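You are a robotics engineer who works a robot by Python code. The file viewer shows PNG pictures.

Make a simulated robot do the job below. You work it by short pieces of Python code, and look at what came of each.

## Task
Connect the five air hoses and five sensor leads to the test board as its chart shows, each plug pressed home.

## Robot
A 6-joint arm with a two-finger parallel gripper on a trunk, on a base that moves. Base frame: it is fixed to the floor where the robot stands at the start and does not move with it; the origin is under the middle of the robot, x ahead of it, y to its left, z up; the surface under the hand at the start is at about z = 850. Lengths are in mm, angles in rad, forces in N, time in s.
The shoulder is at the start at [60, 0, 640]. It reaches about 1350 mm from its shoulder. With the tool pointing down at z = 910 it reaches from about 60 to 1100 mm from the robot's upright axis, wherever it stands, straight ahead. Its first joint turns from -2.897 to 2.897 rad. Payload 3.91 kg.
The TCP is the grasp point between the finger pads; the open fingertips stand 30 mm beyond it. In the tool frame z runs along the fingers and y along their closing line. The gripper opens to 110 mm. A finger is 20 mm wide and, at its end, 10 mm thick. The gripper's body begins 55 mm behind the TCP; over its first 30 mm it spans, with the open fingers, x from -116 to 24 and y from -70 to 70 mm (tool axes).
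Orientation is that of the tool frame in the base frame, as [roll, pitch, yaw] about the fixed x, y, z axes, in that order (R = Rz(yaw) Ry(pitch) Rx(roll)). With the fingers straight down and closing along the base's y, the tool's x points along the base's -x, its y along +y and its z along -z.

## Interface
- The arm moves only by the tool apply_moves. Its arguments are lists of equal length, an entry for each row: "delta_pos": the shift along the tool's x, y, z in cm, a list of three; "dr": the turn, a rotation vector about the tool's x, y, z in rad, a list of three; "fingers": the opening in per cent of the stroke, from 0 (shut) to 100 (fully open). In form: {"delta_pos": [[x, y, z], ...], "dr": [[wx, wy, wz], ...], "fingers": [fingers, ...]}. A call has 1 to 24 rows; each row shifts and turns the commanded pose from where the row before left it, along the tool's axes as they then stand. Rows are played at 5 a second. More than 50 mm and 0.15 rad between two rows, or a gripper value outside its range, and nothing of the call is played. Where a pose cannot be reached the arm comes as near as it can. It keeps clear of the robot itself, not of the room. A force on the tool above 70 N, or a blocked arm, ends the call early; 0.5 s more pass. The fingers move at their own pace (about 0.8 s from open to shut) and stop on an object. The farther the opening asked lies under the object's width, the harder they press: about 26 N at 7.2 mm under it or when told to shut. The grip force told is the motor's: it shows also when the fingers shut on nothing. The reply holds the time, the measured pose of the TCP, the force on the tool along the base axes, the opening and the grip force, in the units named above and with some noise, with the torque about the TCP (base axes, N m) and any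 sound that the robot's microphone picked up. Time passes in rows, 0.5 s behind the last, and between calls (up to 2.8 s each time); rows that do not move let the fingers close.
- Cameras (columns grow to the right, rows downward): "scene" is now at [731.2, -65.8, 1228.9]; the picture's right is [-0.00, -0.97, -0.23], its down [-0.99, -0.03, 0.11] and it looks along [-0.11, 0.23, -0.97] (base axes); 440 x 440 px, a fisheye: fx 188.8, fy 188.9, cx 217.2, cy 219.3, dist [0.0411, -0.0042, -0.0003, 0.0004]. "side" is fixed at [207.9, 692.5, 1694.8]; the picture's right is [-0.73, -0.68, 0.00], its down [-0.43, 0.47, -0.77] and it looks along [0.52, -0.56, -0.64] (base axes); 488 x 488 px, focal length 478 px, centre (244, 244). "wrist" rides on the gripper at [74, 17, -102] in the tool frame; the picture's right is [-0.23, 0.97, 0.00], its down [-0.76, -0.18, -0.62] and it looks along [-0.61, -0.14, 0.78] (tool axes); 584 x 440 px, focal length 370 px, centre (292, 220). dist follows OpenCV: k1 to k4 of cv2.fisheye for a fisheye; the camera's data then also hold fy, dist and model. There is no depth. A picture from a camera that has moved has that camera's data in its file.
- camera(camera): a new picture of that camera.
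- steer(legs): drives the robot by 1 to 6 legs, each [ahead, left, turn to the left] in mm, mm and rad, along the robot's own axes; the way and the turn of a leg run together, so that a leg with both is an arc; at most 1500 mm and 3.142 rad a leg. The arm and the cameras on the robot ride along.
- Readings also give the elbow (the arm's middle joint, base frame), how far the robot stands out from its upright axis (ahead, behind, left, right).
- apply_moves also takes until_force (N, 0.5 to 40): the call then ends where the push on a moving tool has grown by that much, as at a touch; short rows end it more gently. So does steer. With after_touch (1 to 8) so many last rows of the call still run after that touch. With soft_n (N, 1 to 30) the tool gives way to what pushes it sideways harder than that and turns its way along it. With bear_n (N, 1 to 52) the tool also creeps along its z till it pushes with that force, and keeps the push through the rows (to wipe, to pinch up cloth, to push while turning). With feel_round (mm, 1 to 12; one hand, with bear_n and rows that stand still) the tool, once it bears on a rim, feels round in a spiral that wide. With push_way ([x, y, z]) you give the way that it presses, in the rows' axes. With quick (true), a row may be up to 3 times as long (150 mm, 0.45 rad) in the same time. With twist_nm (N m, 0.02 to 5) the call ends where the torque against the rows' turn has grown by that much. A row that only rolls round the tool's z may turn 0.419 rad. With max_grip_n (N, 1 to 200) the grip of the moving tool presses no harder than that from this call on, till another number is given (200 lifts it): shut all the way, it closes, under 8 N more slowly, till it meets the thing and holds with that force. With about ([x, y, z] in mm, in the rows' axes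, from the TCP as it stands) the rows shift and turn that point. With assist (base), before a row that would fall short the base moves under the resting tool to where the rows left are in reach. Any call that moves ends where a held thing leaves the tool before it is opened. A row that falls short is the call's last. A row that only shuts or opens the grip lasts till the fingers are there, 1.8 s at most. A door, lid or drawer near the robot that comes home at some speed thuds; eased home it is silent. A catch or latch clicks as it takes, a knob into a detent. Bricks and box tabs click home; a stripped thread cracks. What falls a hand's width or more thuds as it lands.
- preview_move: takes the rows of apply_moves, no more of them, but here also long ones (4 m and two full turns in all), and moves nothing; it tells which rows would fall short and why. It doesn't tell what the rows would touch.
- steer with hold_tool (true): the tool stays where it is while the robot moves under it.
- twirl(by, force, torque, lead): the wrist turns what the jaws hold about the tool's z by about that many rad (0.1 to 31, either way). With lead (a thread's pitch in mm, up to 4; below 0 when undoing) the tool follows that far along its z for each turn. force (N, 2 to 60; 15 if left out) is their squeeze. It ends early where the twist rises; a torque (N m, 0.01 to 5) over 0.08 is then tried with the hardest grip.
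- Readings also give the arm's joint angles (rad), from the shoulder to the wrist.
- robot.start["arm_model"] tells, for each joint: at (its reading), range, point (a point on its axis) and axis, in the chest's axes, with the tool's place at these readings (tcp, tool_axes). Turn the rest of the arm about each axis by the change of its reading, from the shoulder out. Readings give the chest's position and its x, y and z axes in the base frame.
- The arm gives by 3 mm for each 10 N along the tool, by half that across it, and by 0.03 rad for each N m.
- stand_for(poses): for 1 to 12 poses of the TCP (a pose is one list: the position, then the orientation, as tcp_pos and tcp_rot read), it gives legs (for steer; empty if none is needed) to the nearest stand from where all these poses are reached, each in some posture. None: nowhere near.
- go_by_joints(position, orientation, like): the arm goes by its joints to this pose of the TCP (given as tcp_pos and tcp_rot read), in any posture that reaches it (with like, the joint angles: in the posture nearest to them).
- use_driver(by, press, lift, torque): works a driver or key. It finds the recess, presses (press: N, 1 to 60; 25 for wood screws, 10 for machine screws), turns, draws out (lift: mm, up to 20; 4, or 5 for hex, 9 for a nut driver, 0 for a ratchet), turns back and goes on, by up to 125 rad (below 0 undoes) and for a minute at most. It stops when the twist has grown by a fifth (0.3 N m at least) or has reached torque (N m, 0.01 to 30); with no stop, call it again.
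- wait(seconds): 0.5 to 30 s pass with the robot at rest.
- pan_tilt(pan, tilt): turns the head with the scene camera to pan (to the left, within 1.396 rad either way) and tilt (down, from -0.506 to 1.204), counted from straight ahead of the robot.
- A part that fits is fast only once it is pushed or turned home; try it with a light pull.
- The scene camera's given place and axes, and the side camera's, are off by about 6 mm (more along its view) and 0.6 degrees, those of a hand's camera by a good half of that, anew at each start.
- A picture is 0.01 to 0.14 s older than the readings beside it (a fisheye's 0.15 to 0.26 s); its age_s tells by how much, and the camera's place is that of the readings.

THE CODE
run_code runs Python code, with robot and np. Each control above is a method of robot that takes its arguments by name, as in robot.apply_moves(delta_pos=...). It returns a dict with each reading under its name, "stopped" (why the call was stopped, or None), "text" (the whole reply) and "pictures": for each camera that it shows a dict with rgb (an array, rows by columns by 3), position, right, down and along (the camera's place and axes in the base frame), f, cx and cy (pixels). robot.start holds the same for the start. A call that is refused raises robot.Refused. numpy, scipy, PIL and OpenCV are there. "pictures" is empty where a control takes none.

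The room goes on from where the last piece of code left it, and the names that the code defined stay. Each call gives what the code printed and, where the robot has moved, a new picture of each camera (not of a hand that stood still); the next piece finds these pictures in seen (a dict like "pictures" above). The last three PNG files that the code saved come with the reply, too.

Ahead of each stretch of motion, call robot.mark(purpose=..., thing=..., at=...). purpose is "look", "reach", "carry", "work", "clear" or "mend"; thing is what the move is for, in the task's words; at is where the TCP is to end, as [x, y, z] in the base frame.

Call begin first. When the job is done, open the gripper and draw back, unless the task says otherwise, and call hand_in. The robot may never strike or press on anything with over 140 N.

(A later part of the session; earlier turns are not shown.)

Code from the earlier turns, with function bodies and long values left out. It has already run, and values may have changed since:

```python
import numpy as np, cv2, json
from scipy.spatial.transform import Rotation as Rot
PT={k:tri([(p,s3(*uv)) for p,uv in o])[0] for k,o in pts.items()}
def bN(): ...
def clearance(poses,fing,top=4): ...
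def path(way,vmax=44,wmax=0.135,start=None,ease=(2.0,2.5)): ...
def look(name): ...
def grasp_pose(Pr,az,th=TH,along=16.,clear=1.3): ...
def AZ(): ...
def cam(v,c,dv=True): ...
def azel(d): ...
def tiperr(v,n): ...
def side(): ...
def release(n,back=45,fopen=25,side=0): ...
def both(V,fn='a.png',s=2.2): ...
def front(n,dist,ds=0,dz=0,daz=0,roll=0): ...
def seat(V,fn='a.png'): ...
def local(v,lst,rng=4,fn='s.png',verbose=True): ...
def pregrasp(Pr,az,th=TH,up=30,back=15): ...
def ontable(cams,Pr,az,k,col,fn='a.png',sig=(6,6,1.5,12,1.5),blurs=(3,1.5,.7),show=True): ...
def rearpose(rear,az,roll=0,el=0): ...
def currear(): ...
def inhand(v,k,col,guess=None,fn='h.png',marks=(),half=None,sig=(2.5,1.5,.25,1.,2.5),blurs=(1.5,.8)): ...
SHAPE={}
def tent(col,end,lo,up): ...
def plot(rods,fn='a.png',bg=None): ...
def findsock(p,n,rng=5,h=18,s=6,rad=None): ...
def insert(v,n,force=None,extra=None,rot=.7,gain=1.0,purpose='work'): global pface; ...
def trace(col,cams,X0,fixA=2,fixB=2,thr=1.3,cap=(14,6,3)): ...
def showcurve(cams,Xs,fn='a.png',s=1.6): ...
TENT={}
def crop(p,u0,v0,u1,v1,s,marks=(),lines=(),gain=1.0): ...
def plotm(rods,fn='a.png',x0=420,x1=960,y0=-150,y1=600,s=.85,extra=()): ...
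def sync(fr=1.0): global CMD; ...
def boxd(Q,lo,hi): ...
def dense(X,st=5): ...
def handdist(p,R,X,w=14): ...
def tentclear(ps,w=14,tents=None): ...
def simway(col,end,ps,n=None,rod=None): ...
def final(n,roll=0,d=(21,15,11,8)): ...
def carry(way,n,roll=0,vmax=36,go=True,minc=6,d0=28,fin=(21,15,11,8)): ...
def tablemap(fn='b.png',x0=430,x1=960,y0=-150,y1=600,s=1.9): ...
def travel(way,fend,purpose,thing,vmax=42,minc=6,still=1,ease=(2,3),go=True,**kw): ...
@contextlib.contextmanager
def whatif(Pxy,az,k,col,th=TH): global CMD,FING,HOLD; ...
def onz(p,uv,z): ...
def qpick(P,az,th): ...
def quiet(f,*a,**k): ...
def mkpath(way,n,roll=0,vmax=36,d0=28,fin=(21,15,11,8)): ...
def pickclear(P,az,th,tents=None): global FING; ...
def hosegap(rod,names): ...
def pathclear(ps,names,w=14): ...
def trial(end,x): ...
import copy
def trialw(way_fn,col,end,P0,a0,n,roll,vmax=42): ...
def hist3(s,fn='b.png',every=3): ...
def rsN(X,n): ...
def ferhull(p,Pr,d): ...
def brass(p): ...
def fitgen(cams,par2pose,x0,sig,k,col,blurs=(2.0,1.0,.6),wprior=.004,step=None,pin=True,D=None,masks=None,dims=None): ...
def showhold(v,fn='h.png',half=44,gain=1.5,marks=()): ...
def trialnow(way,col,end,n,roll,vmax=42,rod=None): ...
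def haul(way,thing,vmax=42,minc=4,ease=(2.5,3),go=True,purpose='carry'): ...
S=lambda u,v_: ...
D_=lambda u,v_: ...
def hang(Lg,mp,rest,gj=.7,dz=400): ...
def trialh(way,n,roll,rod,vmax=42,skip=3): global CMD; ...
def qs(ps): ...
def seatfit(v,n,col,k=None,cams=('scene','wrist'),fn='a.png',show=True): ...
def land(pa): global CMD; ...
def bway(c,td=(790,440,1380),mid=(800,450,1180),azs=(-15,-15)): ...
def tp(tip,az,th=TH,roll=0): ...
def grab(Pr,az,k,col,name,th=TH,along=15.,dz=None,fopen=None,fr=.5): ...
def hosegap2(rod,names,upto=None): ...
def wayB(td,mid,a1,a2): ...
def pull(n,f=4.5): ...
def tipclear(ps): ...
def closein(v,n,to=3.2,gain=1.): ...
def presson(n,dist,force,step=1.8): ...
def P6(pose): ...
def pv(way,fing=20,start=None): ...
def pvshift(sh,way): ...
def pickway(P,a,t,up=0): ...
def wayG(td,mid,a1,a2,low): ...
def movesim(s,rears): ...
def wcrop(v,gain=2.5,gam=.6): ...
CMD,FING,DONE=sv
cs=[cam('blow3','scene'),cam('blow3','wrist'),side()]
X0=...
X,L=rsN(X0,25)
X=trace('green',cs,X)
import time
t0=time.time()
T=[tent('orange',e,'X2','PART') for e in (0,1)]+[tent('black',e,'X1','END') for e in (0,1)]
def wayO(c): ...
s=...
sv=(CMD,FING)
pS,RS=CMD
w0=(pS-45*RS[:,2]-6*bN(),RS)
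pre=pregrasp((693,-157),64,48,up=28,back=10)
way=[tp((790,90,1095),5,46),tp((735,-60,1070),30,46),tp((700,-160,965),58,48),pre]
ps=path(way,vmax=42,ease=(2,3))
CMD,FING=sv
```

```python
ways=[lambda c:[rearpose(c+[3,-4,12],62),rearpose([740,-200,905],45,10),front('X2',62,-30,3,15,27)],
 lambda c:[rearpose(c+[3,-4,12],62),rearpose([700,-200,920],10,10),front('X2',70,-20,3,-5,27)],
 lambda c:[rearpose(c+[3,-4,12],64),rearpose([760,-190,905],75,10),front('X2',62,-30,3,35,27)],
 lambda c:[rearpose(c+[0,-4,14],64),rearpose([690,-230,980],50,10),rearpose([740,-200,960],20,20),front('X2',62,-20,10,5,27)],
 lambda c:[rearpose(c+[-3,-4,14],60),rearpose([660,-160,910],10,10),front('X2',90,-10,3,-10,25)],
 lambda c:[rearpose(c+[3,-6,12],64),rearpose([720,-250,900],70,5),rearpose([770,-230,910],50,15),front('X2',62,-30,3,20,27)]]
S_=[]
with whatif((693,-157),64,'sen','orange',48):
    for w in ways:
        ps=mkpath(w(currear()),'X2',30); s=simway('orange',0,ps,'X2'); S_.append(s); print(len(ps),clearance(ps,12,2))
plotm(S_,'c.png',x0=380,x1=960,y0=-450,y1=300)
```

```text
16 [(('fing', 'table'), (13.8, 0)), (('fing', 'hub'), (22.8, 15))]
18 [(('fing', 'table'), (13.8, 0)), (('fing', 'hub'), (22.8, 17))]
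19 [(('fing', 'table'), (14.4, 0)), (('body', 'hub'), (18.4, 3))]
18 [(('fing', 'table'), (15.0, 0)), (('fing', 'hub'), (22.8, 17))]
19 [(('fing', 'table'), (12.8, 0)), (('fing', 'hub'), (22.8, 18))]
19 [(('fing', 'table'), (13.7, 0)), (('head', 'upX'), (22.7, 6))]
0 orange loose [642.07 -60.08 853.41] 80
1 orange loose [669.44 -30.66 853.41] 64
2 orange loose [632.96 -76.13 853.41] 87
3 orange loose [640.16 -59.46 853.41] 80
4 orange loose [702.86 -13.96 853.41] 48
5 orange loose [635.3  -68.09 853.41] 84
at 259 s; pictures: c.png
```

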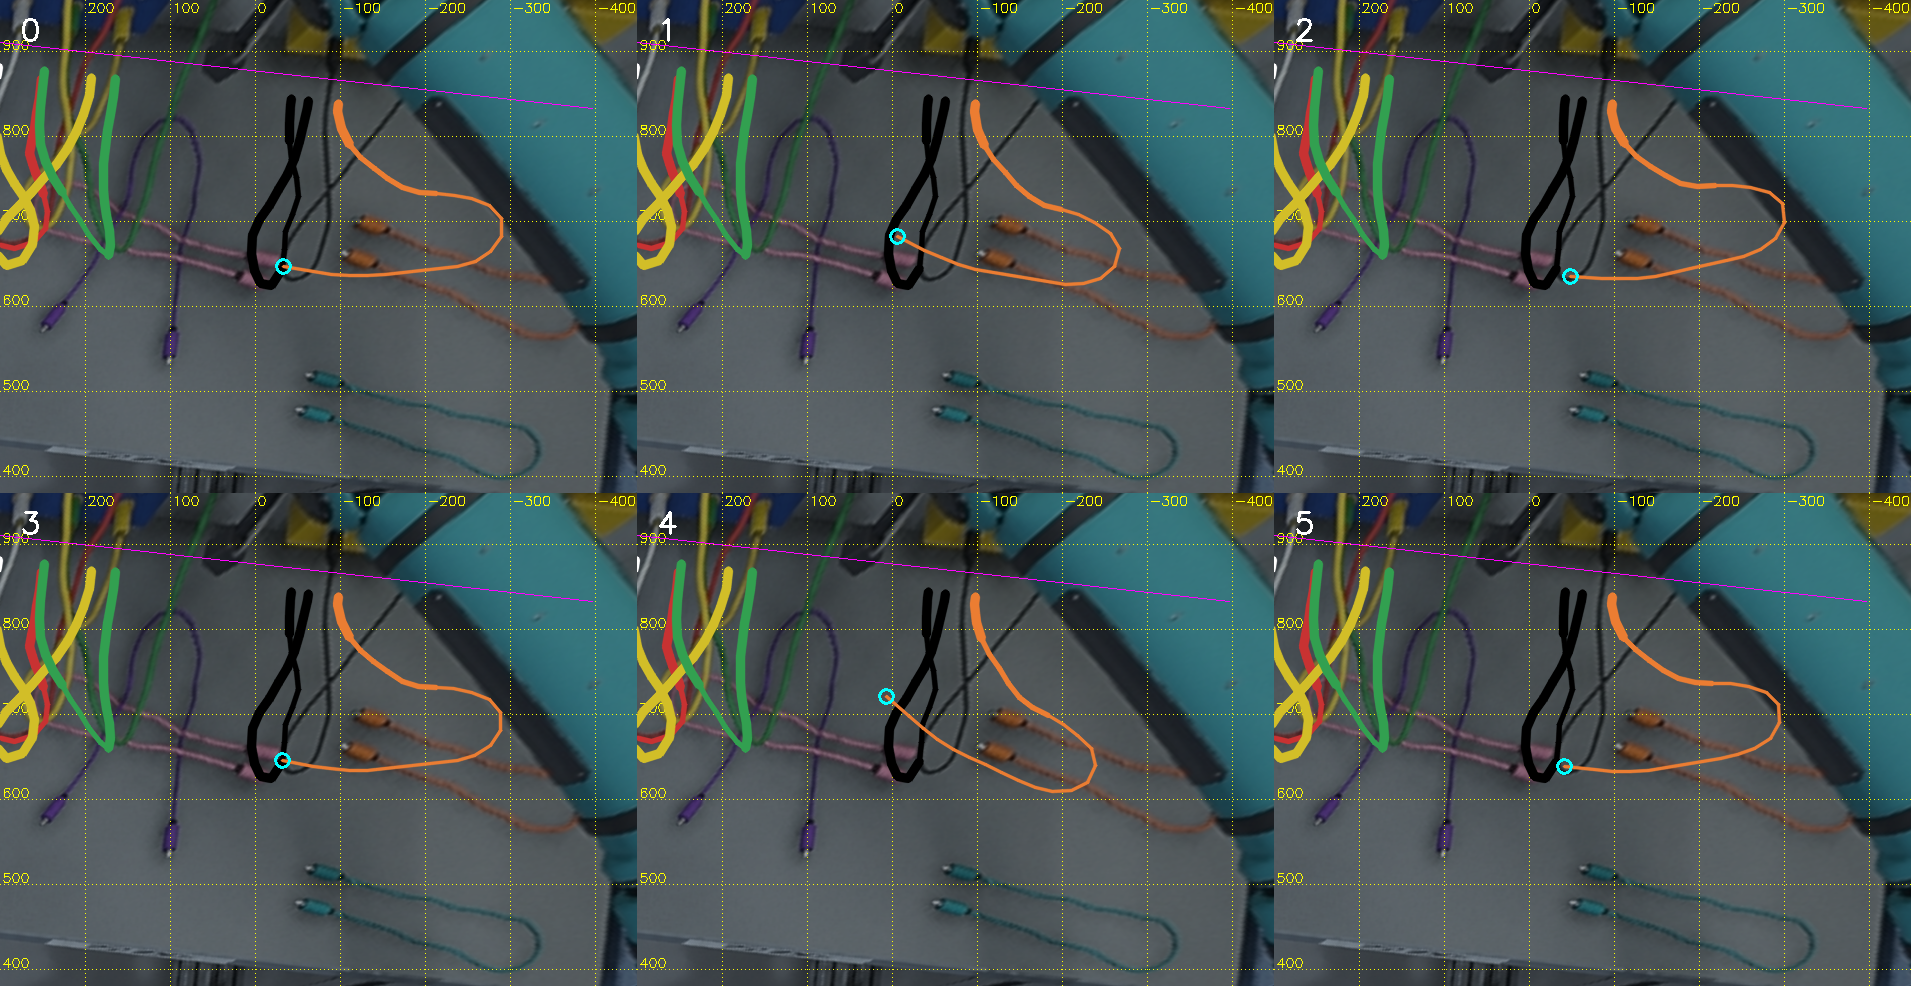

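```python
FS=FING; FING=25
for P_,a_ in (((646,-53),77),((642,-60),80),((633,-76),87),((660,-35),68)):
    for th in (48,55):
        print(P_,th,end=' '); tentclear([pregrasp(P_,a_,th,28,10),pregrasp(P_,a_,th,20,25),grasp_pose(np.array([*P_,857.]),a_,th,14.5)],22); print()
FING=FS
def second(s,up,P=None):
    s=copy.deepcopy(s); X=s.X(); e0=X[-2]+9*s.R[-1][:,0]; R0=s.R[-1].copy(); a0=azel(R0[:,0])[0]; e1=PT[up]-27*bN()
    for a in np.r_[np.linspace(0,1,25),np.ones(10)]:
        Rz=Rot.from_euler('z',(AZ()-a0)*a,degrees=True).as_matrix(); Re=Rz@R0; dd=Re[:,0]; s.step(s.p0,s.R[0].copy(),endpose=(e0+(e1-e0)*a,dd,Re))
    return s
T=[S_[0],second(S_[0],'PART')]
with whatif((652,-145),66,'sen','orange',48):
    for w in (lambda c:[rearpose(c+[3,-4,14],64),rearpose([720,-175,905],40,10),front('X2',62,-20,3,12,27)],lambda c:[rearpose(c+[0,-4,14],60),rearpose([680,-150,910],10,10),front('X2',70,-10,3,-5,27)]):
        ps=mkpath(w(currear()),'X2',30); s=simway('orange',1,ps,'X2'); T+=[s,second(s,'PART')]
plotm(T,'c.png',x0=380,x1=960,y0=-450,y1=300)
for s in T[1::2]: print(s.X()[::3].round(0).tolist())
```

```text
(646, -53) 48 black 5f 20f 13f

(646, -53) 55 black 6f 21f 13f

(642, -60) 48 black 13f 28f 17f

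(642, -60) 55 black 14f 28f 17f

(633, -76) 48 black 29f . 27f

(633, -76) 55 black 30f . 27f

(660, -35) 48 black -11f -0f -1f

(660, -35) 55 black -11f -1f 2f

0 orange loose [642.07 -60.08 853.41] 80
1 orange loose [ 831.93 -149.37 1028.51] -6
2 orange loose [786.23 -70.01 853.41] 64
3 orange loose [ 832.06 -149.52 1028.36] -6
4 orange loose [ 810.99 -132.11  853.41] 21
5 orange loose [ 832.06 -149.52 1028.36] -6
[[838.0, -99.0, 910.0], [787.0, -102.0, 905.0], [729.0, -127.0, 895.0], [676.0, -161.0, 889.0], [616.0, -170.0, 903.0], [631.0, -135.0, 939.0], [690.0, -140.0, 963.0], [745.0, -146.0, 995.0], [802.0, -147.0, 1023.0]]
[[838.0, -99.0, 910.0], [787.0, -96.0, 905.0], [725.0, -109.0, 894.0], [666.0, -128.0, 882.0], [629.0, -177.0, 871.0], [671.0, -201.0, 898.0], [710.0, -172.0, 940.0], [752.0, -158.0, 985.0], [803.0, -148.0, 1022.0]]
[[838.0, -99.0, 910.0], [787.0, -96.0, 905.0], [725.0, -109.0, 894.0], [666.0, -129.0, 882.0], [630.0, -177.0, 871.0], [672.0, -201.0, 898.0], [710.0, -172.0, 940.0], [752.0, -158.0, 985.0], [803.0, -148.0, 1022.0]]
at 259 s; pictures: c.png
```

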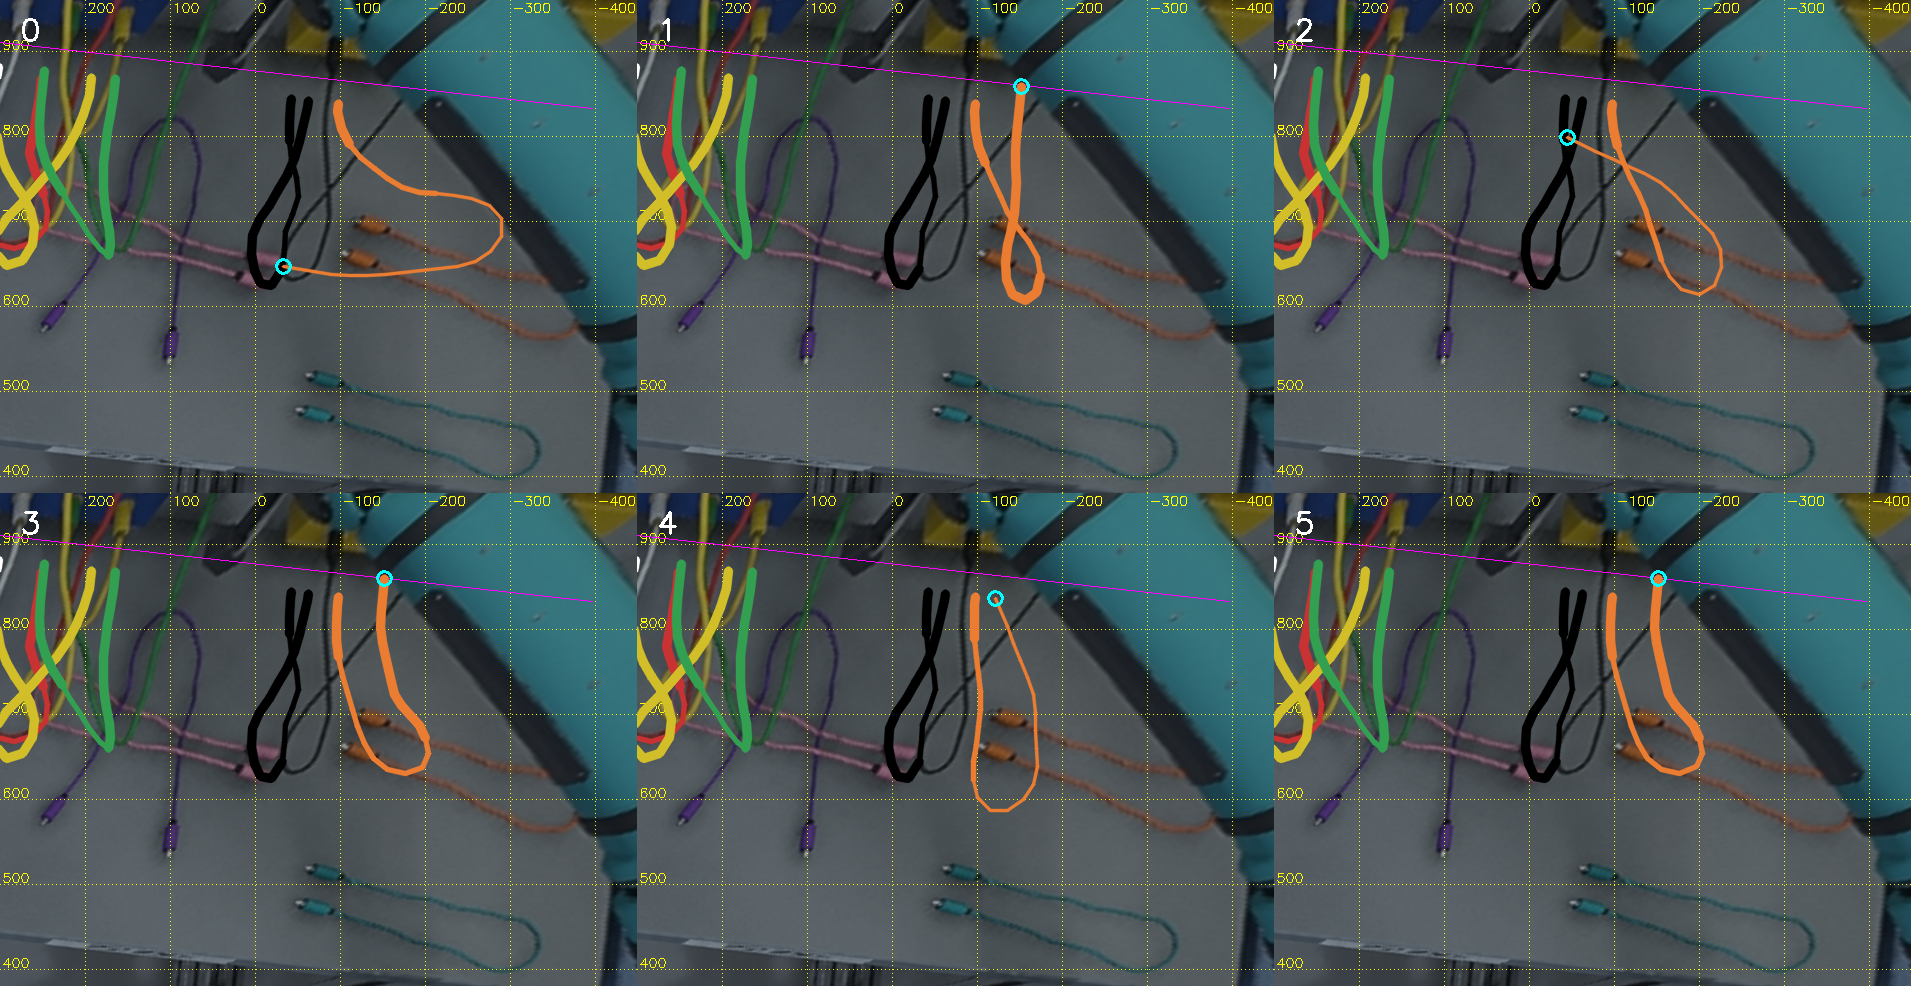

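```python
release('BLOW')
pre=pregrasp((693,-157),64,48,up=28,back=10)
travel([tp((790,90,1095),5,46),tp((735,-60,1070),30,46),tp((700,-160,965),58,48),pre],24,'reach','orange sensor lead plug',still=2)
V=look('o1pre'); both(V); cs=[cam('o1pre','scene'),cam('o1pre','wrist')]; Pr,az=ontable(cs,(693,-155),66,'sen','orange','b.png')
```

```text
t 260.4 tcp [ 816.1  170.8 1079.9] err [-1.07  1.11 -0.17] [ 0.43  0.01 -0.04] F [-0.8, 0.1, 0.7] w 28.0 0.1 | None | ["joints allow a turn about the tool's z of: [1.92, -3.84]"]
14 rows [(('fing', 'table'), (29.3, 13)), (('fing', 'BLOW'), (39.8, 0)), (('wcam', 'table'), (51.7, 13))] every row is in reach
green 37f . . . . . . . . . . . . .
t 264.4 tcp [ 687.2 -167.2  905. ] err [ 1.34  4.45 -1.81] [ 0.14 -0.14 -0.03] F [0.4, -0.1, 0.1] w 26.8 0.1 | None | ['mean force: [0.0, 0.24, -0.13]', "joints allow a turn about the tool's z of: [4.538, -1.396]"]
orange rear [ 694.54 -146.88  856.17] mid z 856.23 az,el [71.07  0.24] score 4.14
at 264 s; pictures: scene, wrist, side, a.png, b.png
```

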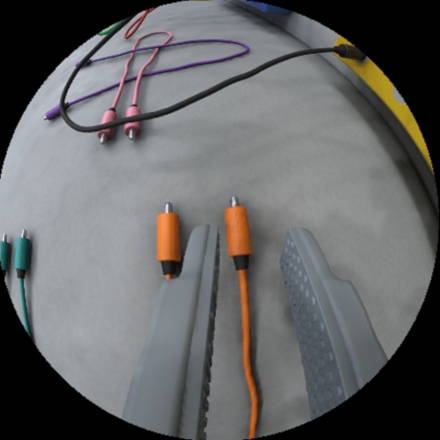

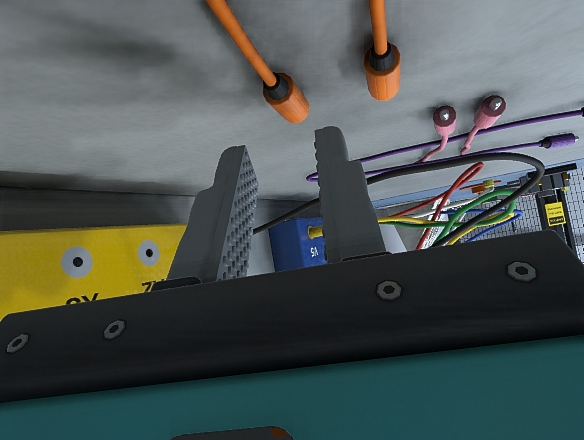

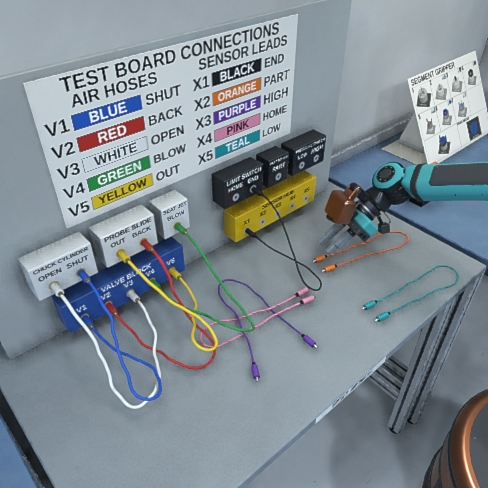

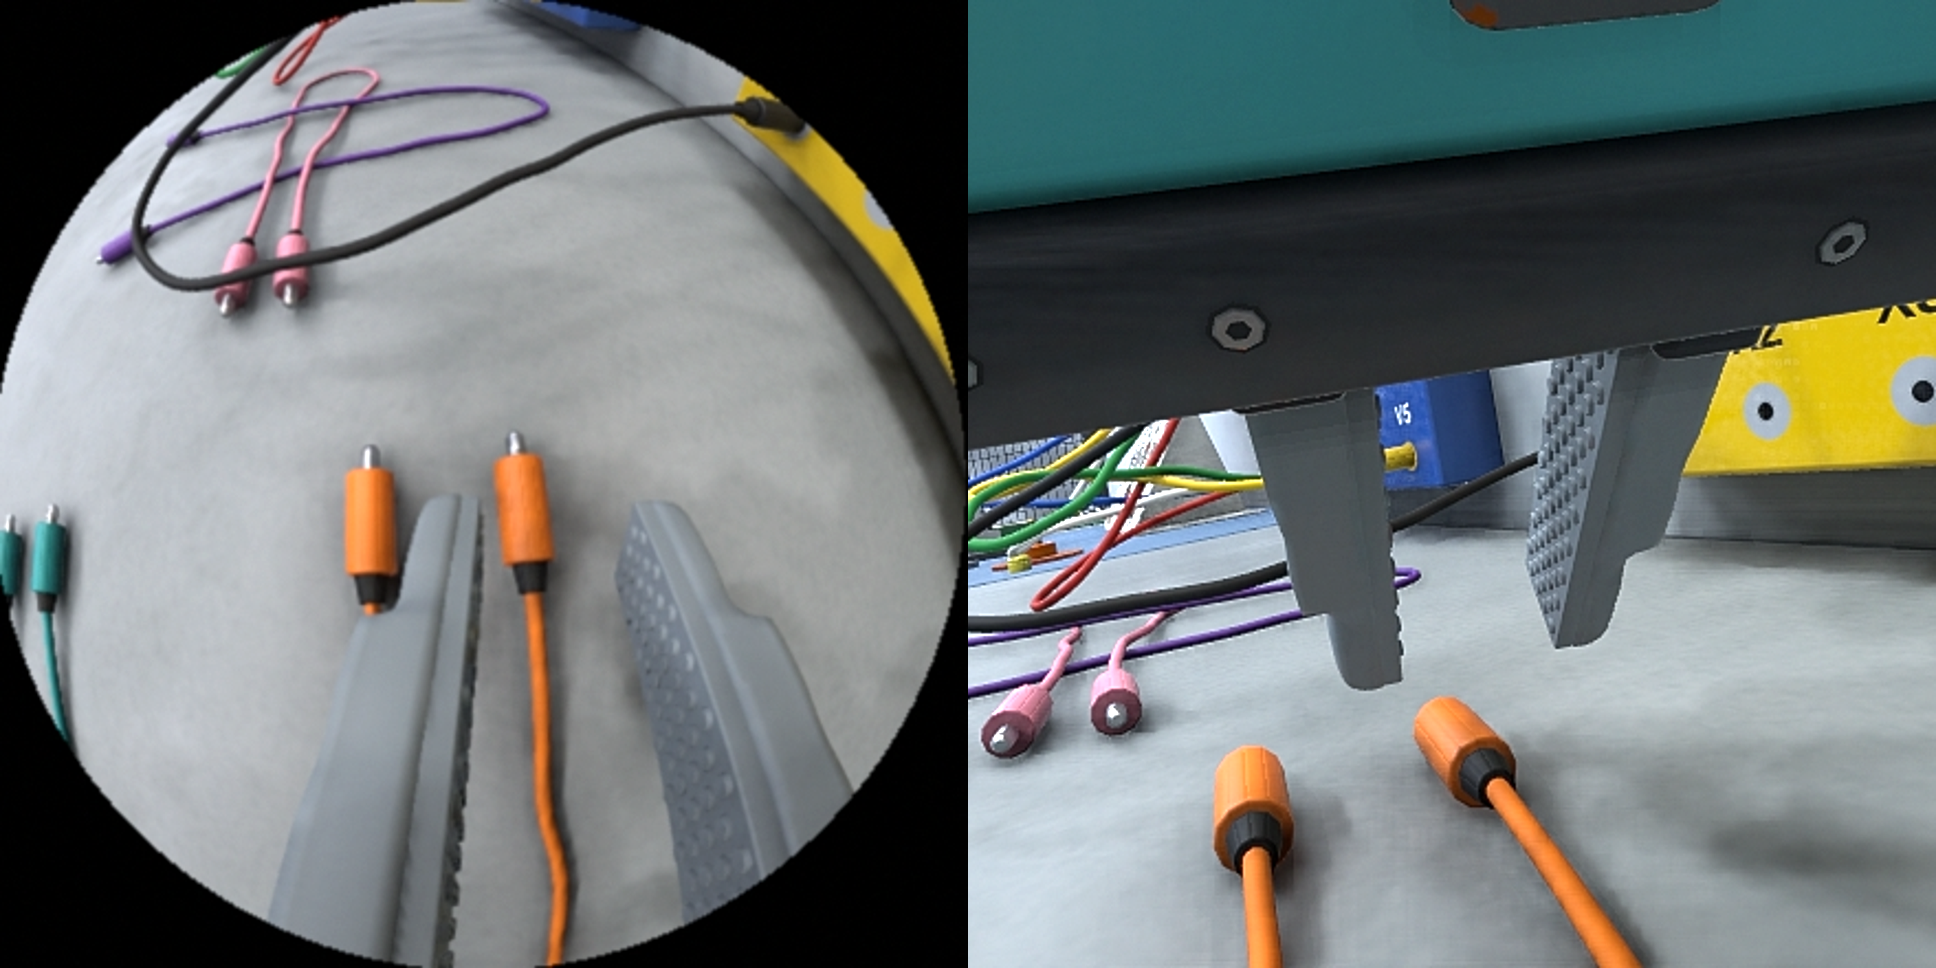

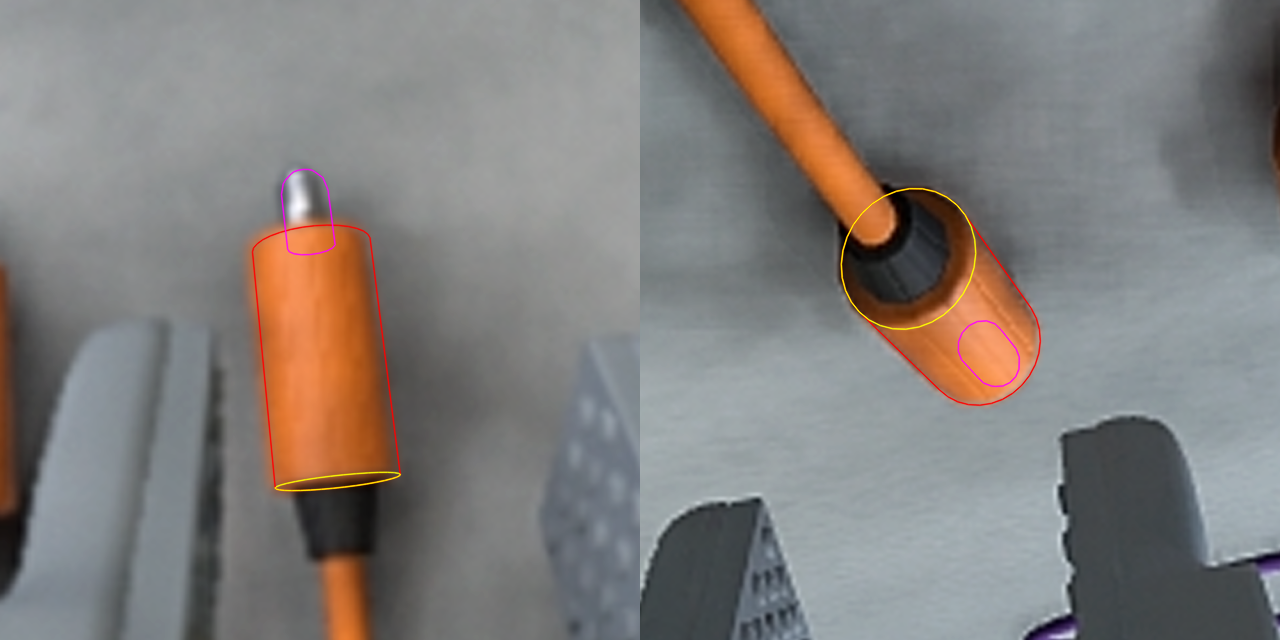

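```python
PB,azB=ontable(cs,(652,-135),70,'sen','orange',show=False)
PK1=ontable(cs,(658,5),-98,'sen','pink',show=False); PK2=ontable(cs,(636,15),-105,'sen','pink',show=False)
Xb,L=rsN(TENT['black'],25); Xb=trace('black',cs+[side()],Xb); print(Xb[::2].round(0).tolist()); showcurve(cs+[side()],[Xb],'c.png')
r=grab(Pr,az,'sen','orange','o1held',th=48,along=14.2,dz=0)
```

```text
orange rear [ 654.83 -132.94  856.09] mid z 856.15 az,el [70.88  0.26] score 4.29
pink rear [661.22   5.63 856.36] mid z 856.28 az,el [-100.93   -0.35] score 4.63
pink rear [638.15  18.48 856.7 ] mid z 856.26 az,el [-108.76   -1.84] score 4.62
[[844.0, -42.0, 910.0], [802.0, -40.0, 904.0], [760.0, -46.0, 896.0], [717.0, -54.0, 891.0], [672.0, -54.0, 889.0], [631.0, -38.0, 894.0], [632.0, -13.0, 929.0], [660.0, 4.0, 955.0], [698.0, -9.0, 967.0], [733.0, -34.0, 975.0], [768.0, -55.0, 989.0], [803.0, -60.0, 1015.0], [842.0, -63.0, 1030.0]]
[(('fing', 'table'), (1.3, 3)), (('wcam', 'table'), (23.7, 3)), (('body', 'table'), (47.8, 3)), (('head', 'table'), (96.8, 3)), (('body', 'hub'), (103.1, 3))]
t 266.6 tcp [ 691.9 -153.6  878.7] err [-0.01  0.93 -0.11] [ 0.17 -0.08 -0.13] F [1.0, 0.7, -0.1] w 12.6 26.0 | None | ['mean force: [0.19, 0.14, 0.29]', "joints allow a turn about the tool's z of: [4.712, -1.222]"]
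change fwd,up,side,yaw,pitch [-2.98  0.67  0.12 -0.65 -0.06] score 2.39
hold rear [12.72  0.21 18.33] tilt 48.1 yaw -0.6
(array([ 693.4 , -148.64,  856.99]), array([70.3,  0.1]))
at 267 s; pictures: scene, wrist, side, h.png
```

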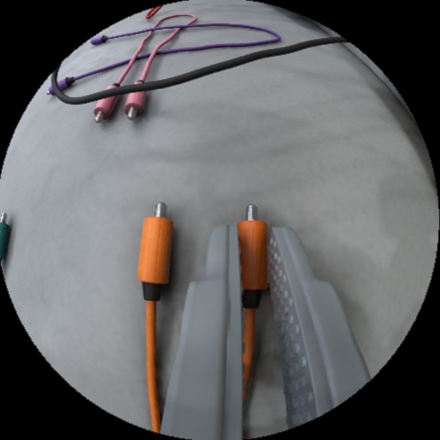

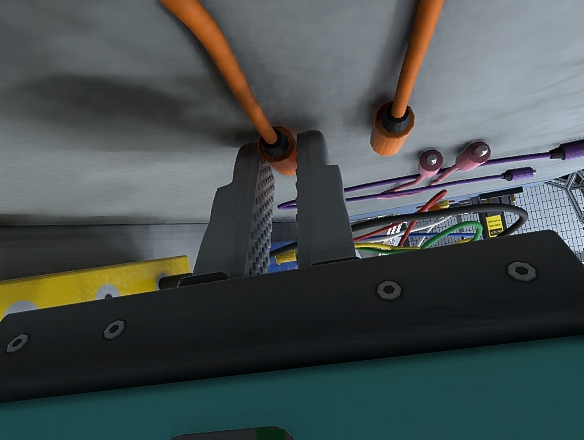

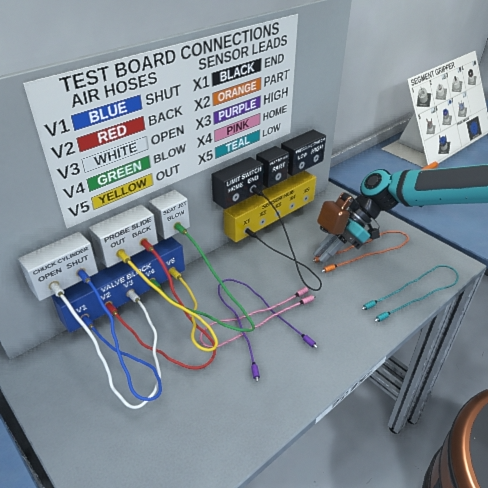

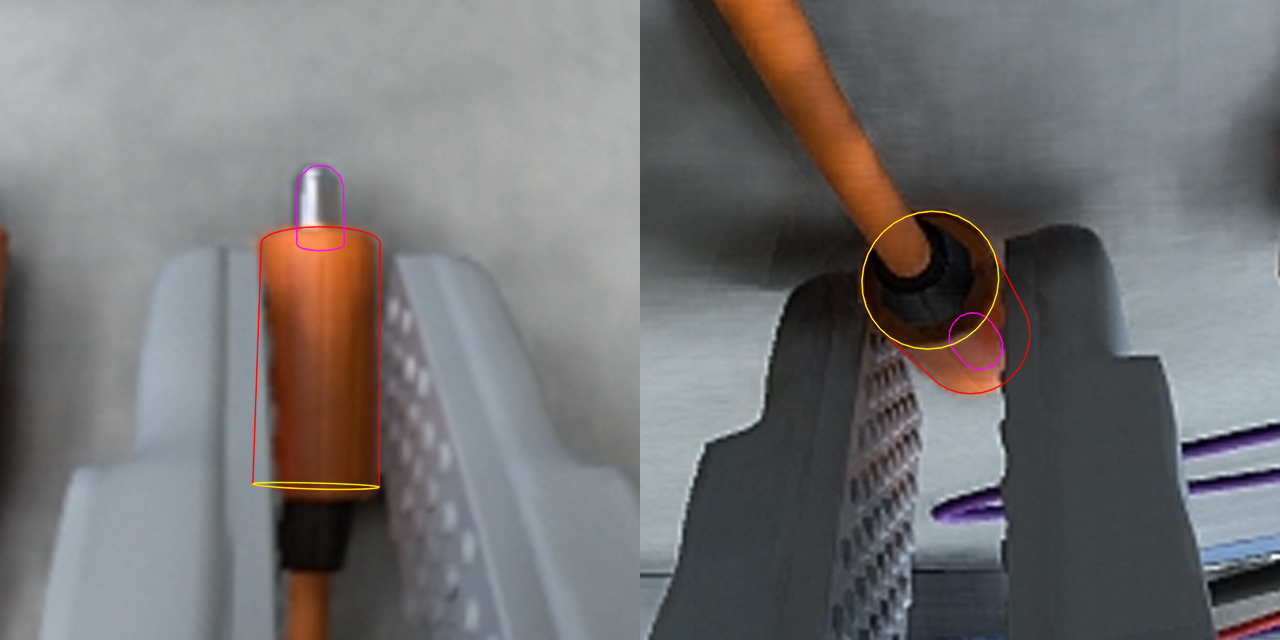

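```python
TENT['black']=Xb
SHAPE0={k:v.copy() for k,v in SHAPE.items()}
SHAPE['orange']=SHAPE0['orange']+[1.5,10.5,0]
c=currear()
ways=[[rearpose(c+[3,-5,12],70),rearpose([755,-190,903],72,8),front('X2',62,-32,3,35,27)],
      [rearpose(c+[3,-5,12],70),rearpose([745,-200,900],78,8),front('X2',62,-45,3,48,24)],
      [rearpose(c+[4,-3,12],70),rearpose([750,-165,900],60,10),front('X2',55,-20,3,25,27)]]
S_=[]
for w in ways:
    ps=carry(w,'X2',30,go=False); s=simway('orange',0,ps,'X2'); S_.append(s)
print(clearance([front('X2',-9.5,roll=30)],12,4))
plotm(S_,'c.png',x0=380,x1=960,y0=-450,y1=300)
```

```text
19 rows [(('fing', 'table'), (13.7, 0)), (('fing', 'hub'), (20.4, 18)), (('body', 'hub'), (24.5, 3))] every row is in reach
black . . . . . . . . . . . . 38b 15b 3b 1b -1b -1b -1b
20 rows [(('fing', 'table'), (13.5, 0)), (('head', 'upX'), (16.7, 8)), (('fing', 'hub'), (20.4, 19))] every row is in reach
black . . . . . . . . . . . . . 34b 14b 3b 1b -1b -1b -1b
17 rows [(('fing', 'table'), (14.1, 0)), (('fing', 'hub'), (20.4, 16)), (('head', 'upX'), (25.7, 16))] every row is in reach
black . . . . . . . . . . 37b 15b 3b 1b -1b -1b -1b
[(('fing', 'hub'), (2.9, 0)), (('head', 'upX'), (8.3, 0)), (('head', 'hub'), (18.7, 0)), (('body', 'END'), (21.8, 0))]
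0 orange loose [639.55 -63.56 853.41] 83
1 orange loose [637.   -70.08 853.41] 85
2 orange loose [639.41 -63.01 853.41] 83
at 267 s; pictures: scene, wrist, side, c.png
```

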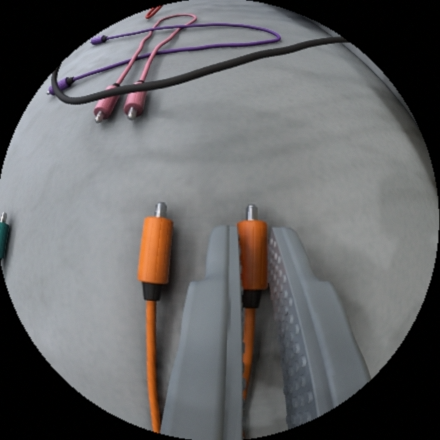

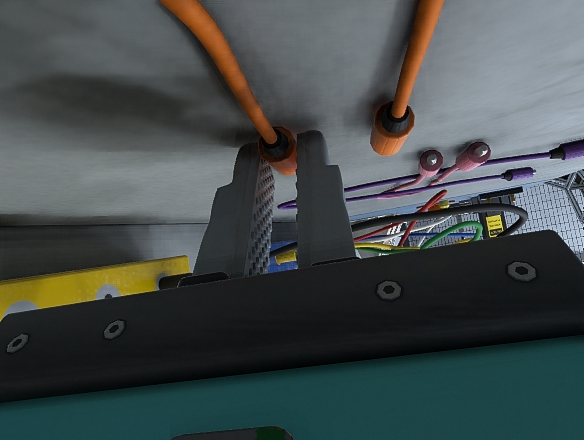

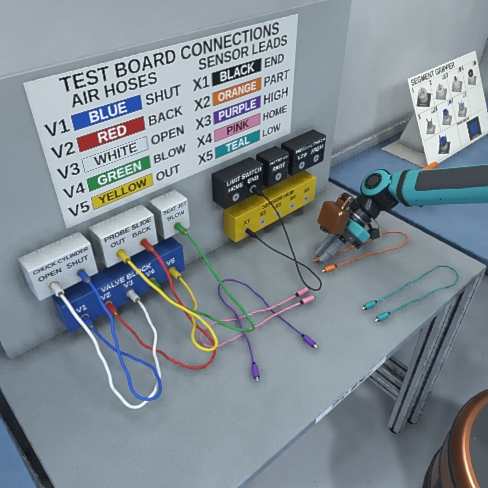

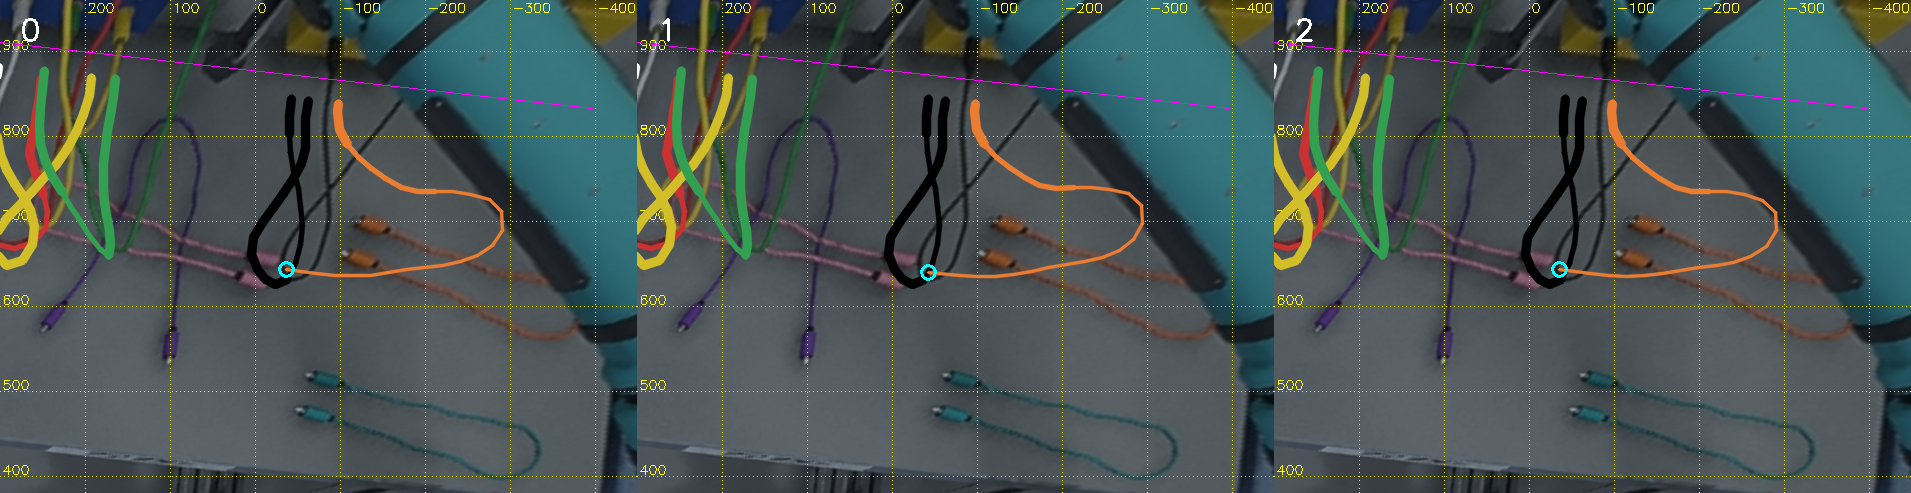

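```python
w=[rearpose(c+[4,-4,12],70),rearpose([750,-178,900],68,10),front('X2',58,-28,3,33,28)]
carry(w,'X2',32)
V=look('x2a'); both(V)
local('x2a',[('scene','X2'),('scene','X3'),('wrist','X3'),('wrist','X4')])
print(inhand('x2a','sen','orange',marks=[PT['X2']],half=40,sig=(1.5,1,.25,1,1.5))); print(tiperr('x2a','X2'))
```

```text
18 rows [(('fing', 'table'), (13.9, 0)), (('fing', 'hub'), (20.4, 17)), (('head', 'upX'), (25.8, 17))] every row is in reach
black . . . . . . . . . . . 39b 17b 6b 3b 1b 1b 1b
t 270.7 tcp [ 813.3 -107.7  926.9] err [-0.92 -0.03 -0.97] [-0.05  0.02  0.3 ] F [-0.5, -0.7, 0.7] w 12.8 26.0 | None | ["joints allow a turn about the tool's z of: [2.967, -3.142]"]
local x2a [('s', 'X2'), ('s', 'X3')] dv [-0.83 -0.5  -0.03] [-0.02  0.    0.03] dh [-0.05 -0.03 -0.  ] res px [0.0, 0.2, -0.0, -0.2]
change fwd,up,side,yaw,pitch [-0.35 -0.16  0.05 -0.66 -0.41] score 2.46
hold rear [13.04  0.15 18.14] tilt 48.5 yaw -0.7
(array([818.45, -97.06, 908.45]), array([-5.8, -0.4]))
[-10.11  -0.39  -1.38]
at 271 s; pictures: scene, wrist, side, a.png, s.png, h.png
```

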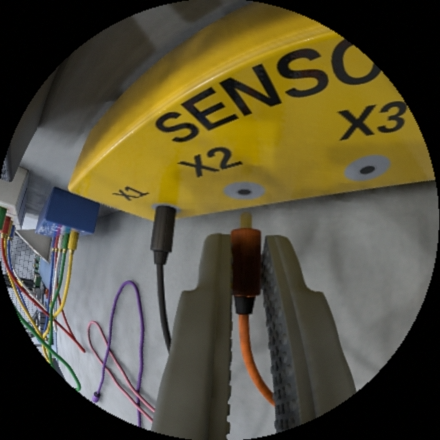

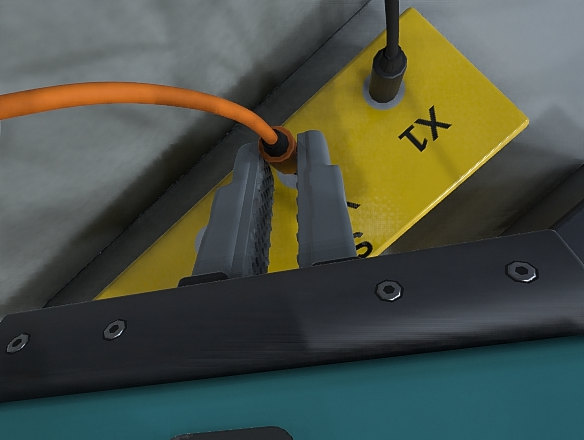

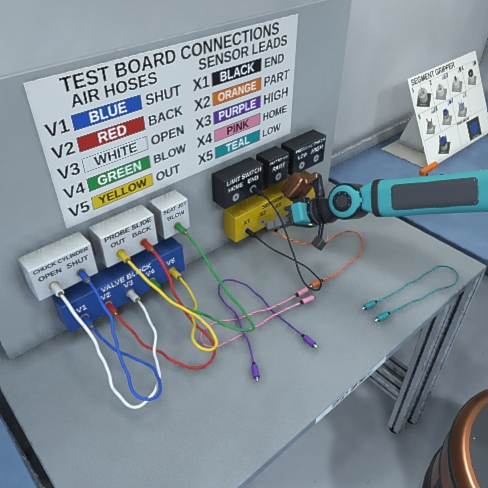

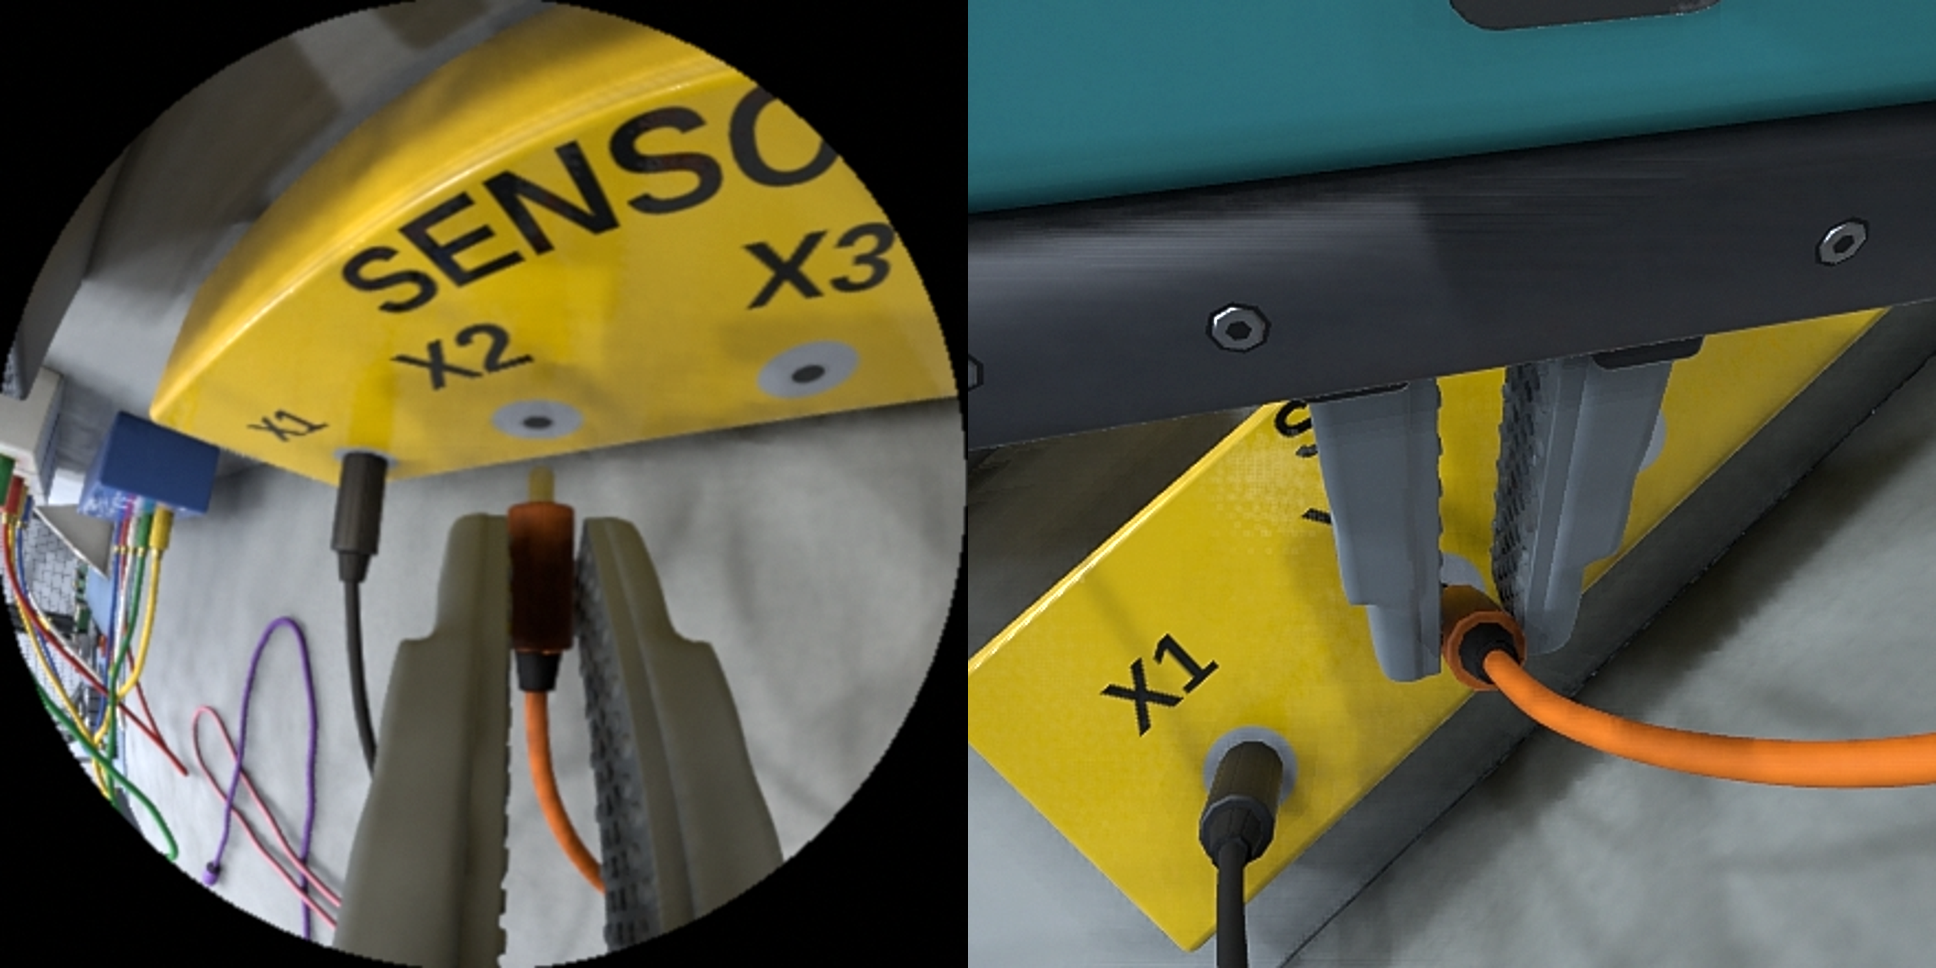

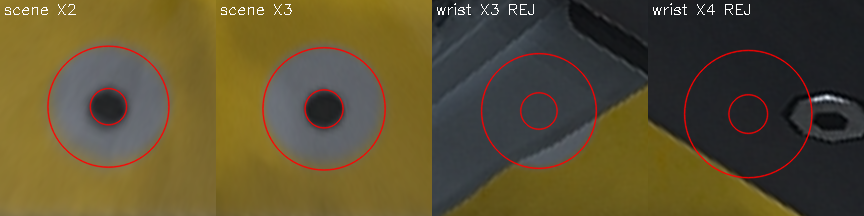

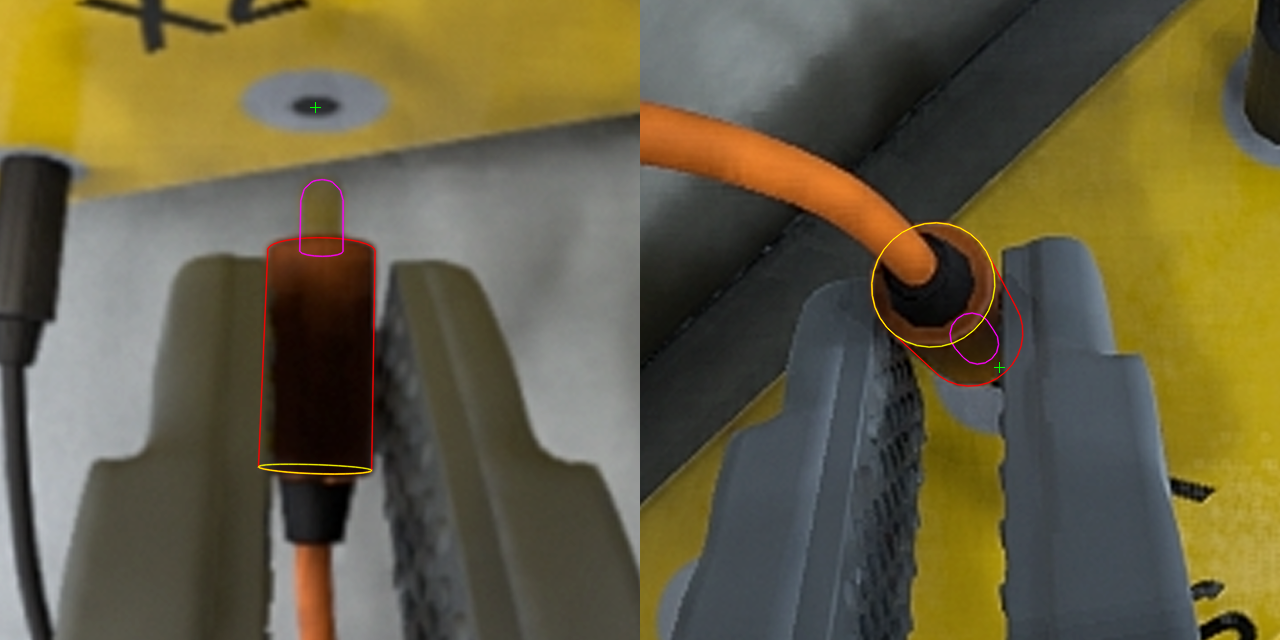

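```python
r,dep=insert('x2a','X2',gain=.9)
if 'snap' in r['text'] or 'click' in r['text']: pull('X2')
V=look('x2b'); seat(V); tablemap('b.png',380,960,-450,420,1.5)
```

```text
err [-10.11  -0.35  -1.24] turn [-0.03 -0.26 -0.37] 10 rows
t 273.4 tcp [ 833.4 -109.   927.5] err [-5.26  0.9  -0.45] [-0.08  0.34  0.2 ] F [-2.1, 1.6, 0.5] w 12.8 25.7 | stopped in row 10: the force on the tool changed by as much as was asked; the commanded pose now lies on the row's line, as far along as the tool got | ["joints allow a turn about the tool's z of: [2.793, -3.142]", 'heard: snap', "stopped in row 10: the force on the tool changed by as much as was asked; the commanded pose now lies on the row's line, as far along as the tool got"]
depth [10.17  0.31 -0.45] of 9.5
t 275.1 tcp [ 833.2 -108.9  927.3] err [ 6.16 -0.61 -0.2 ] [-0.13 -0.4  -0.18] F [1.2, 0.5, -1.5] w 12.8 26.3 | stopped in row 6: the force on the tool changed by as much as was asked; the commanded pose now lies on the row's line, as far along as the tool got | ["joints allow a turn about the tool's z of: [2.967, -3.142]", "stopped in row 6: the force on the tool changed by as much as was asked; the commanded pose now lies on the row's line, as far along as the tool got"]
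pull: moved [-0.21  0.08 -0.2 ] force along n -2.3 -> 1.1
at 275 s; pictures: scene, wrist, side, a.png, b.png
```

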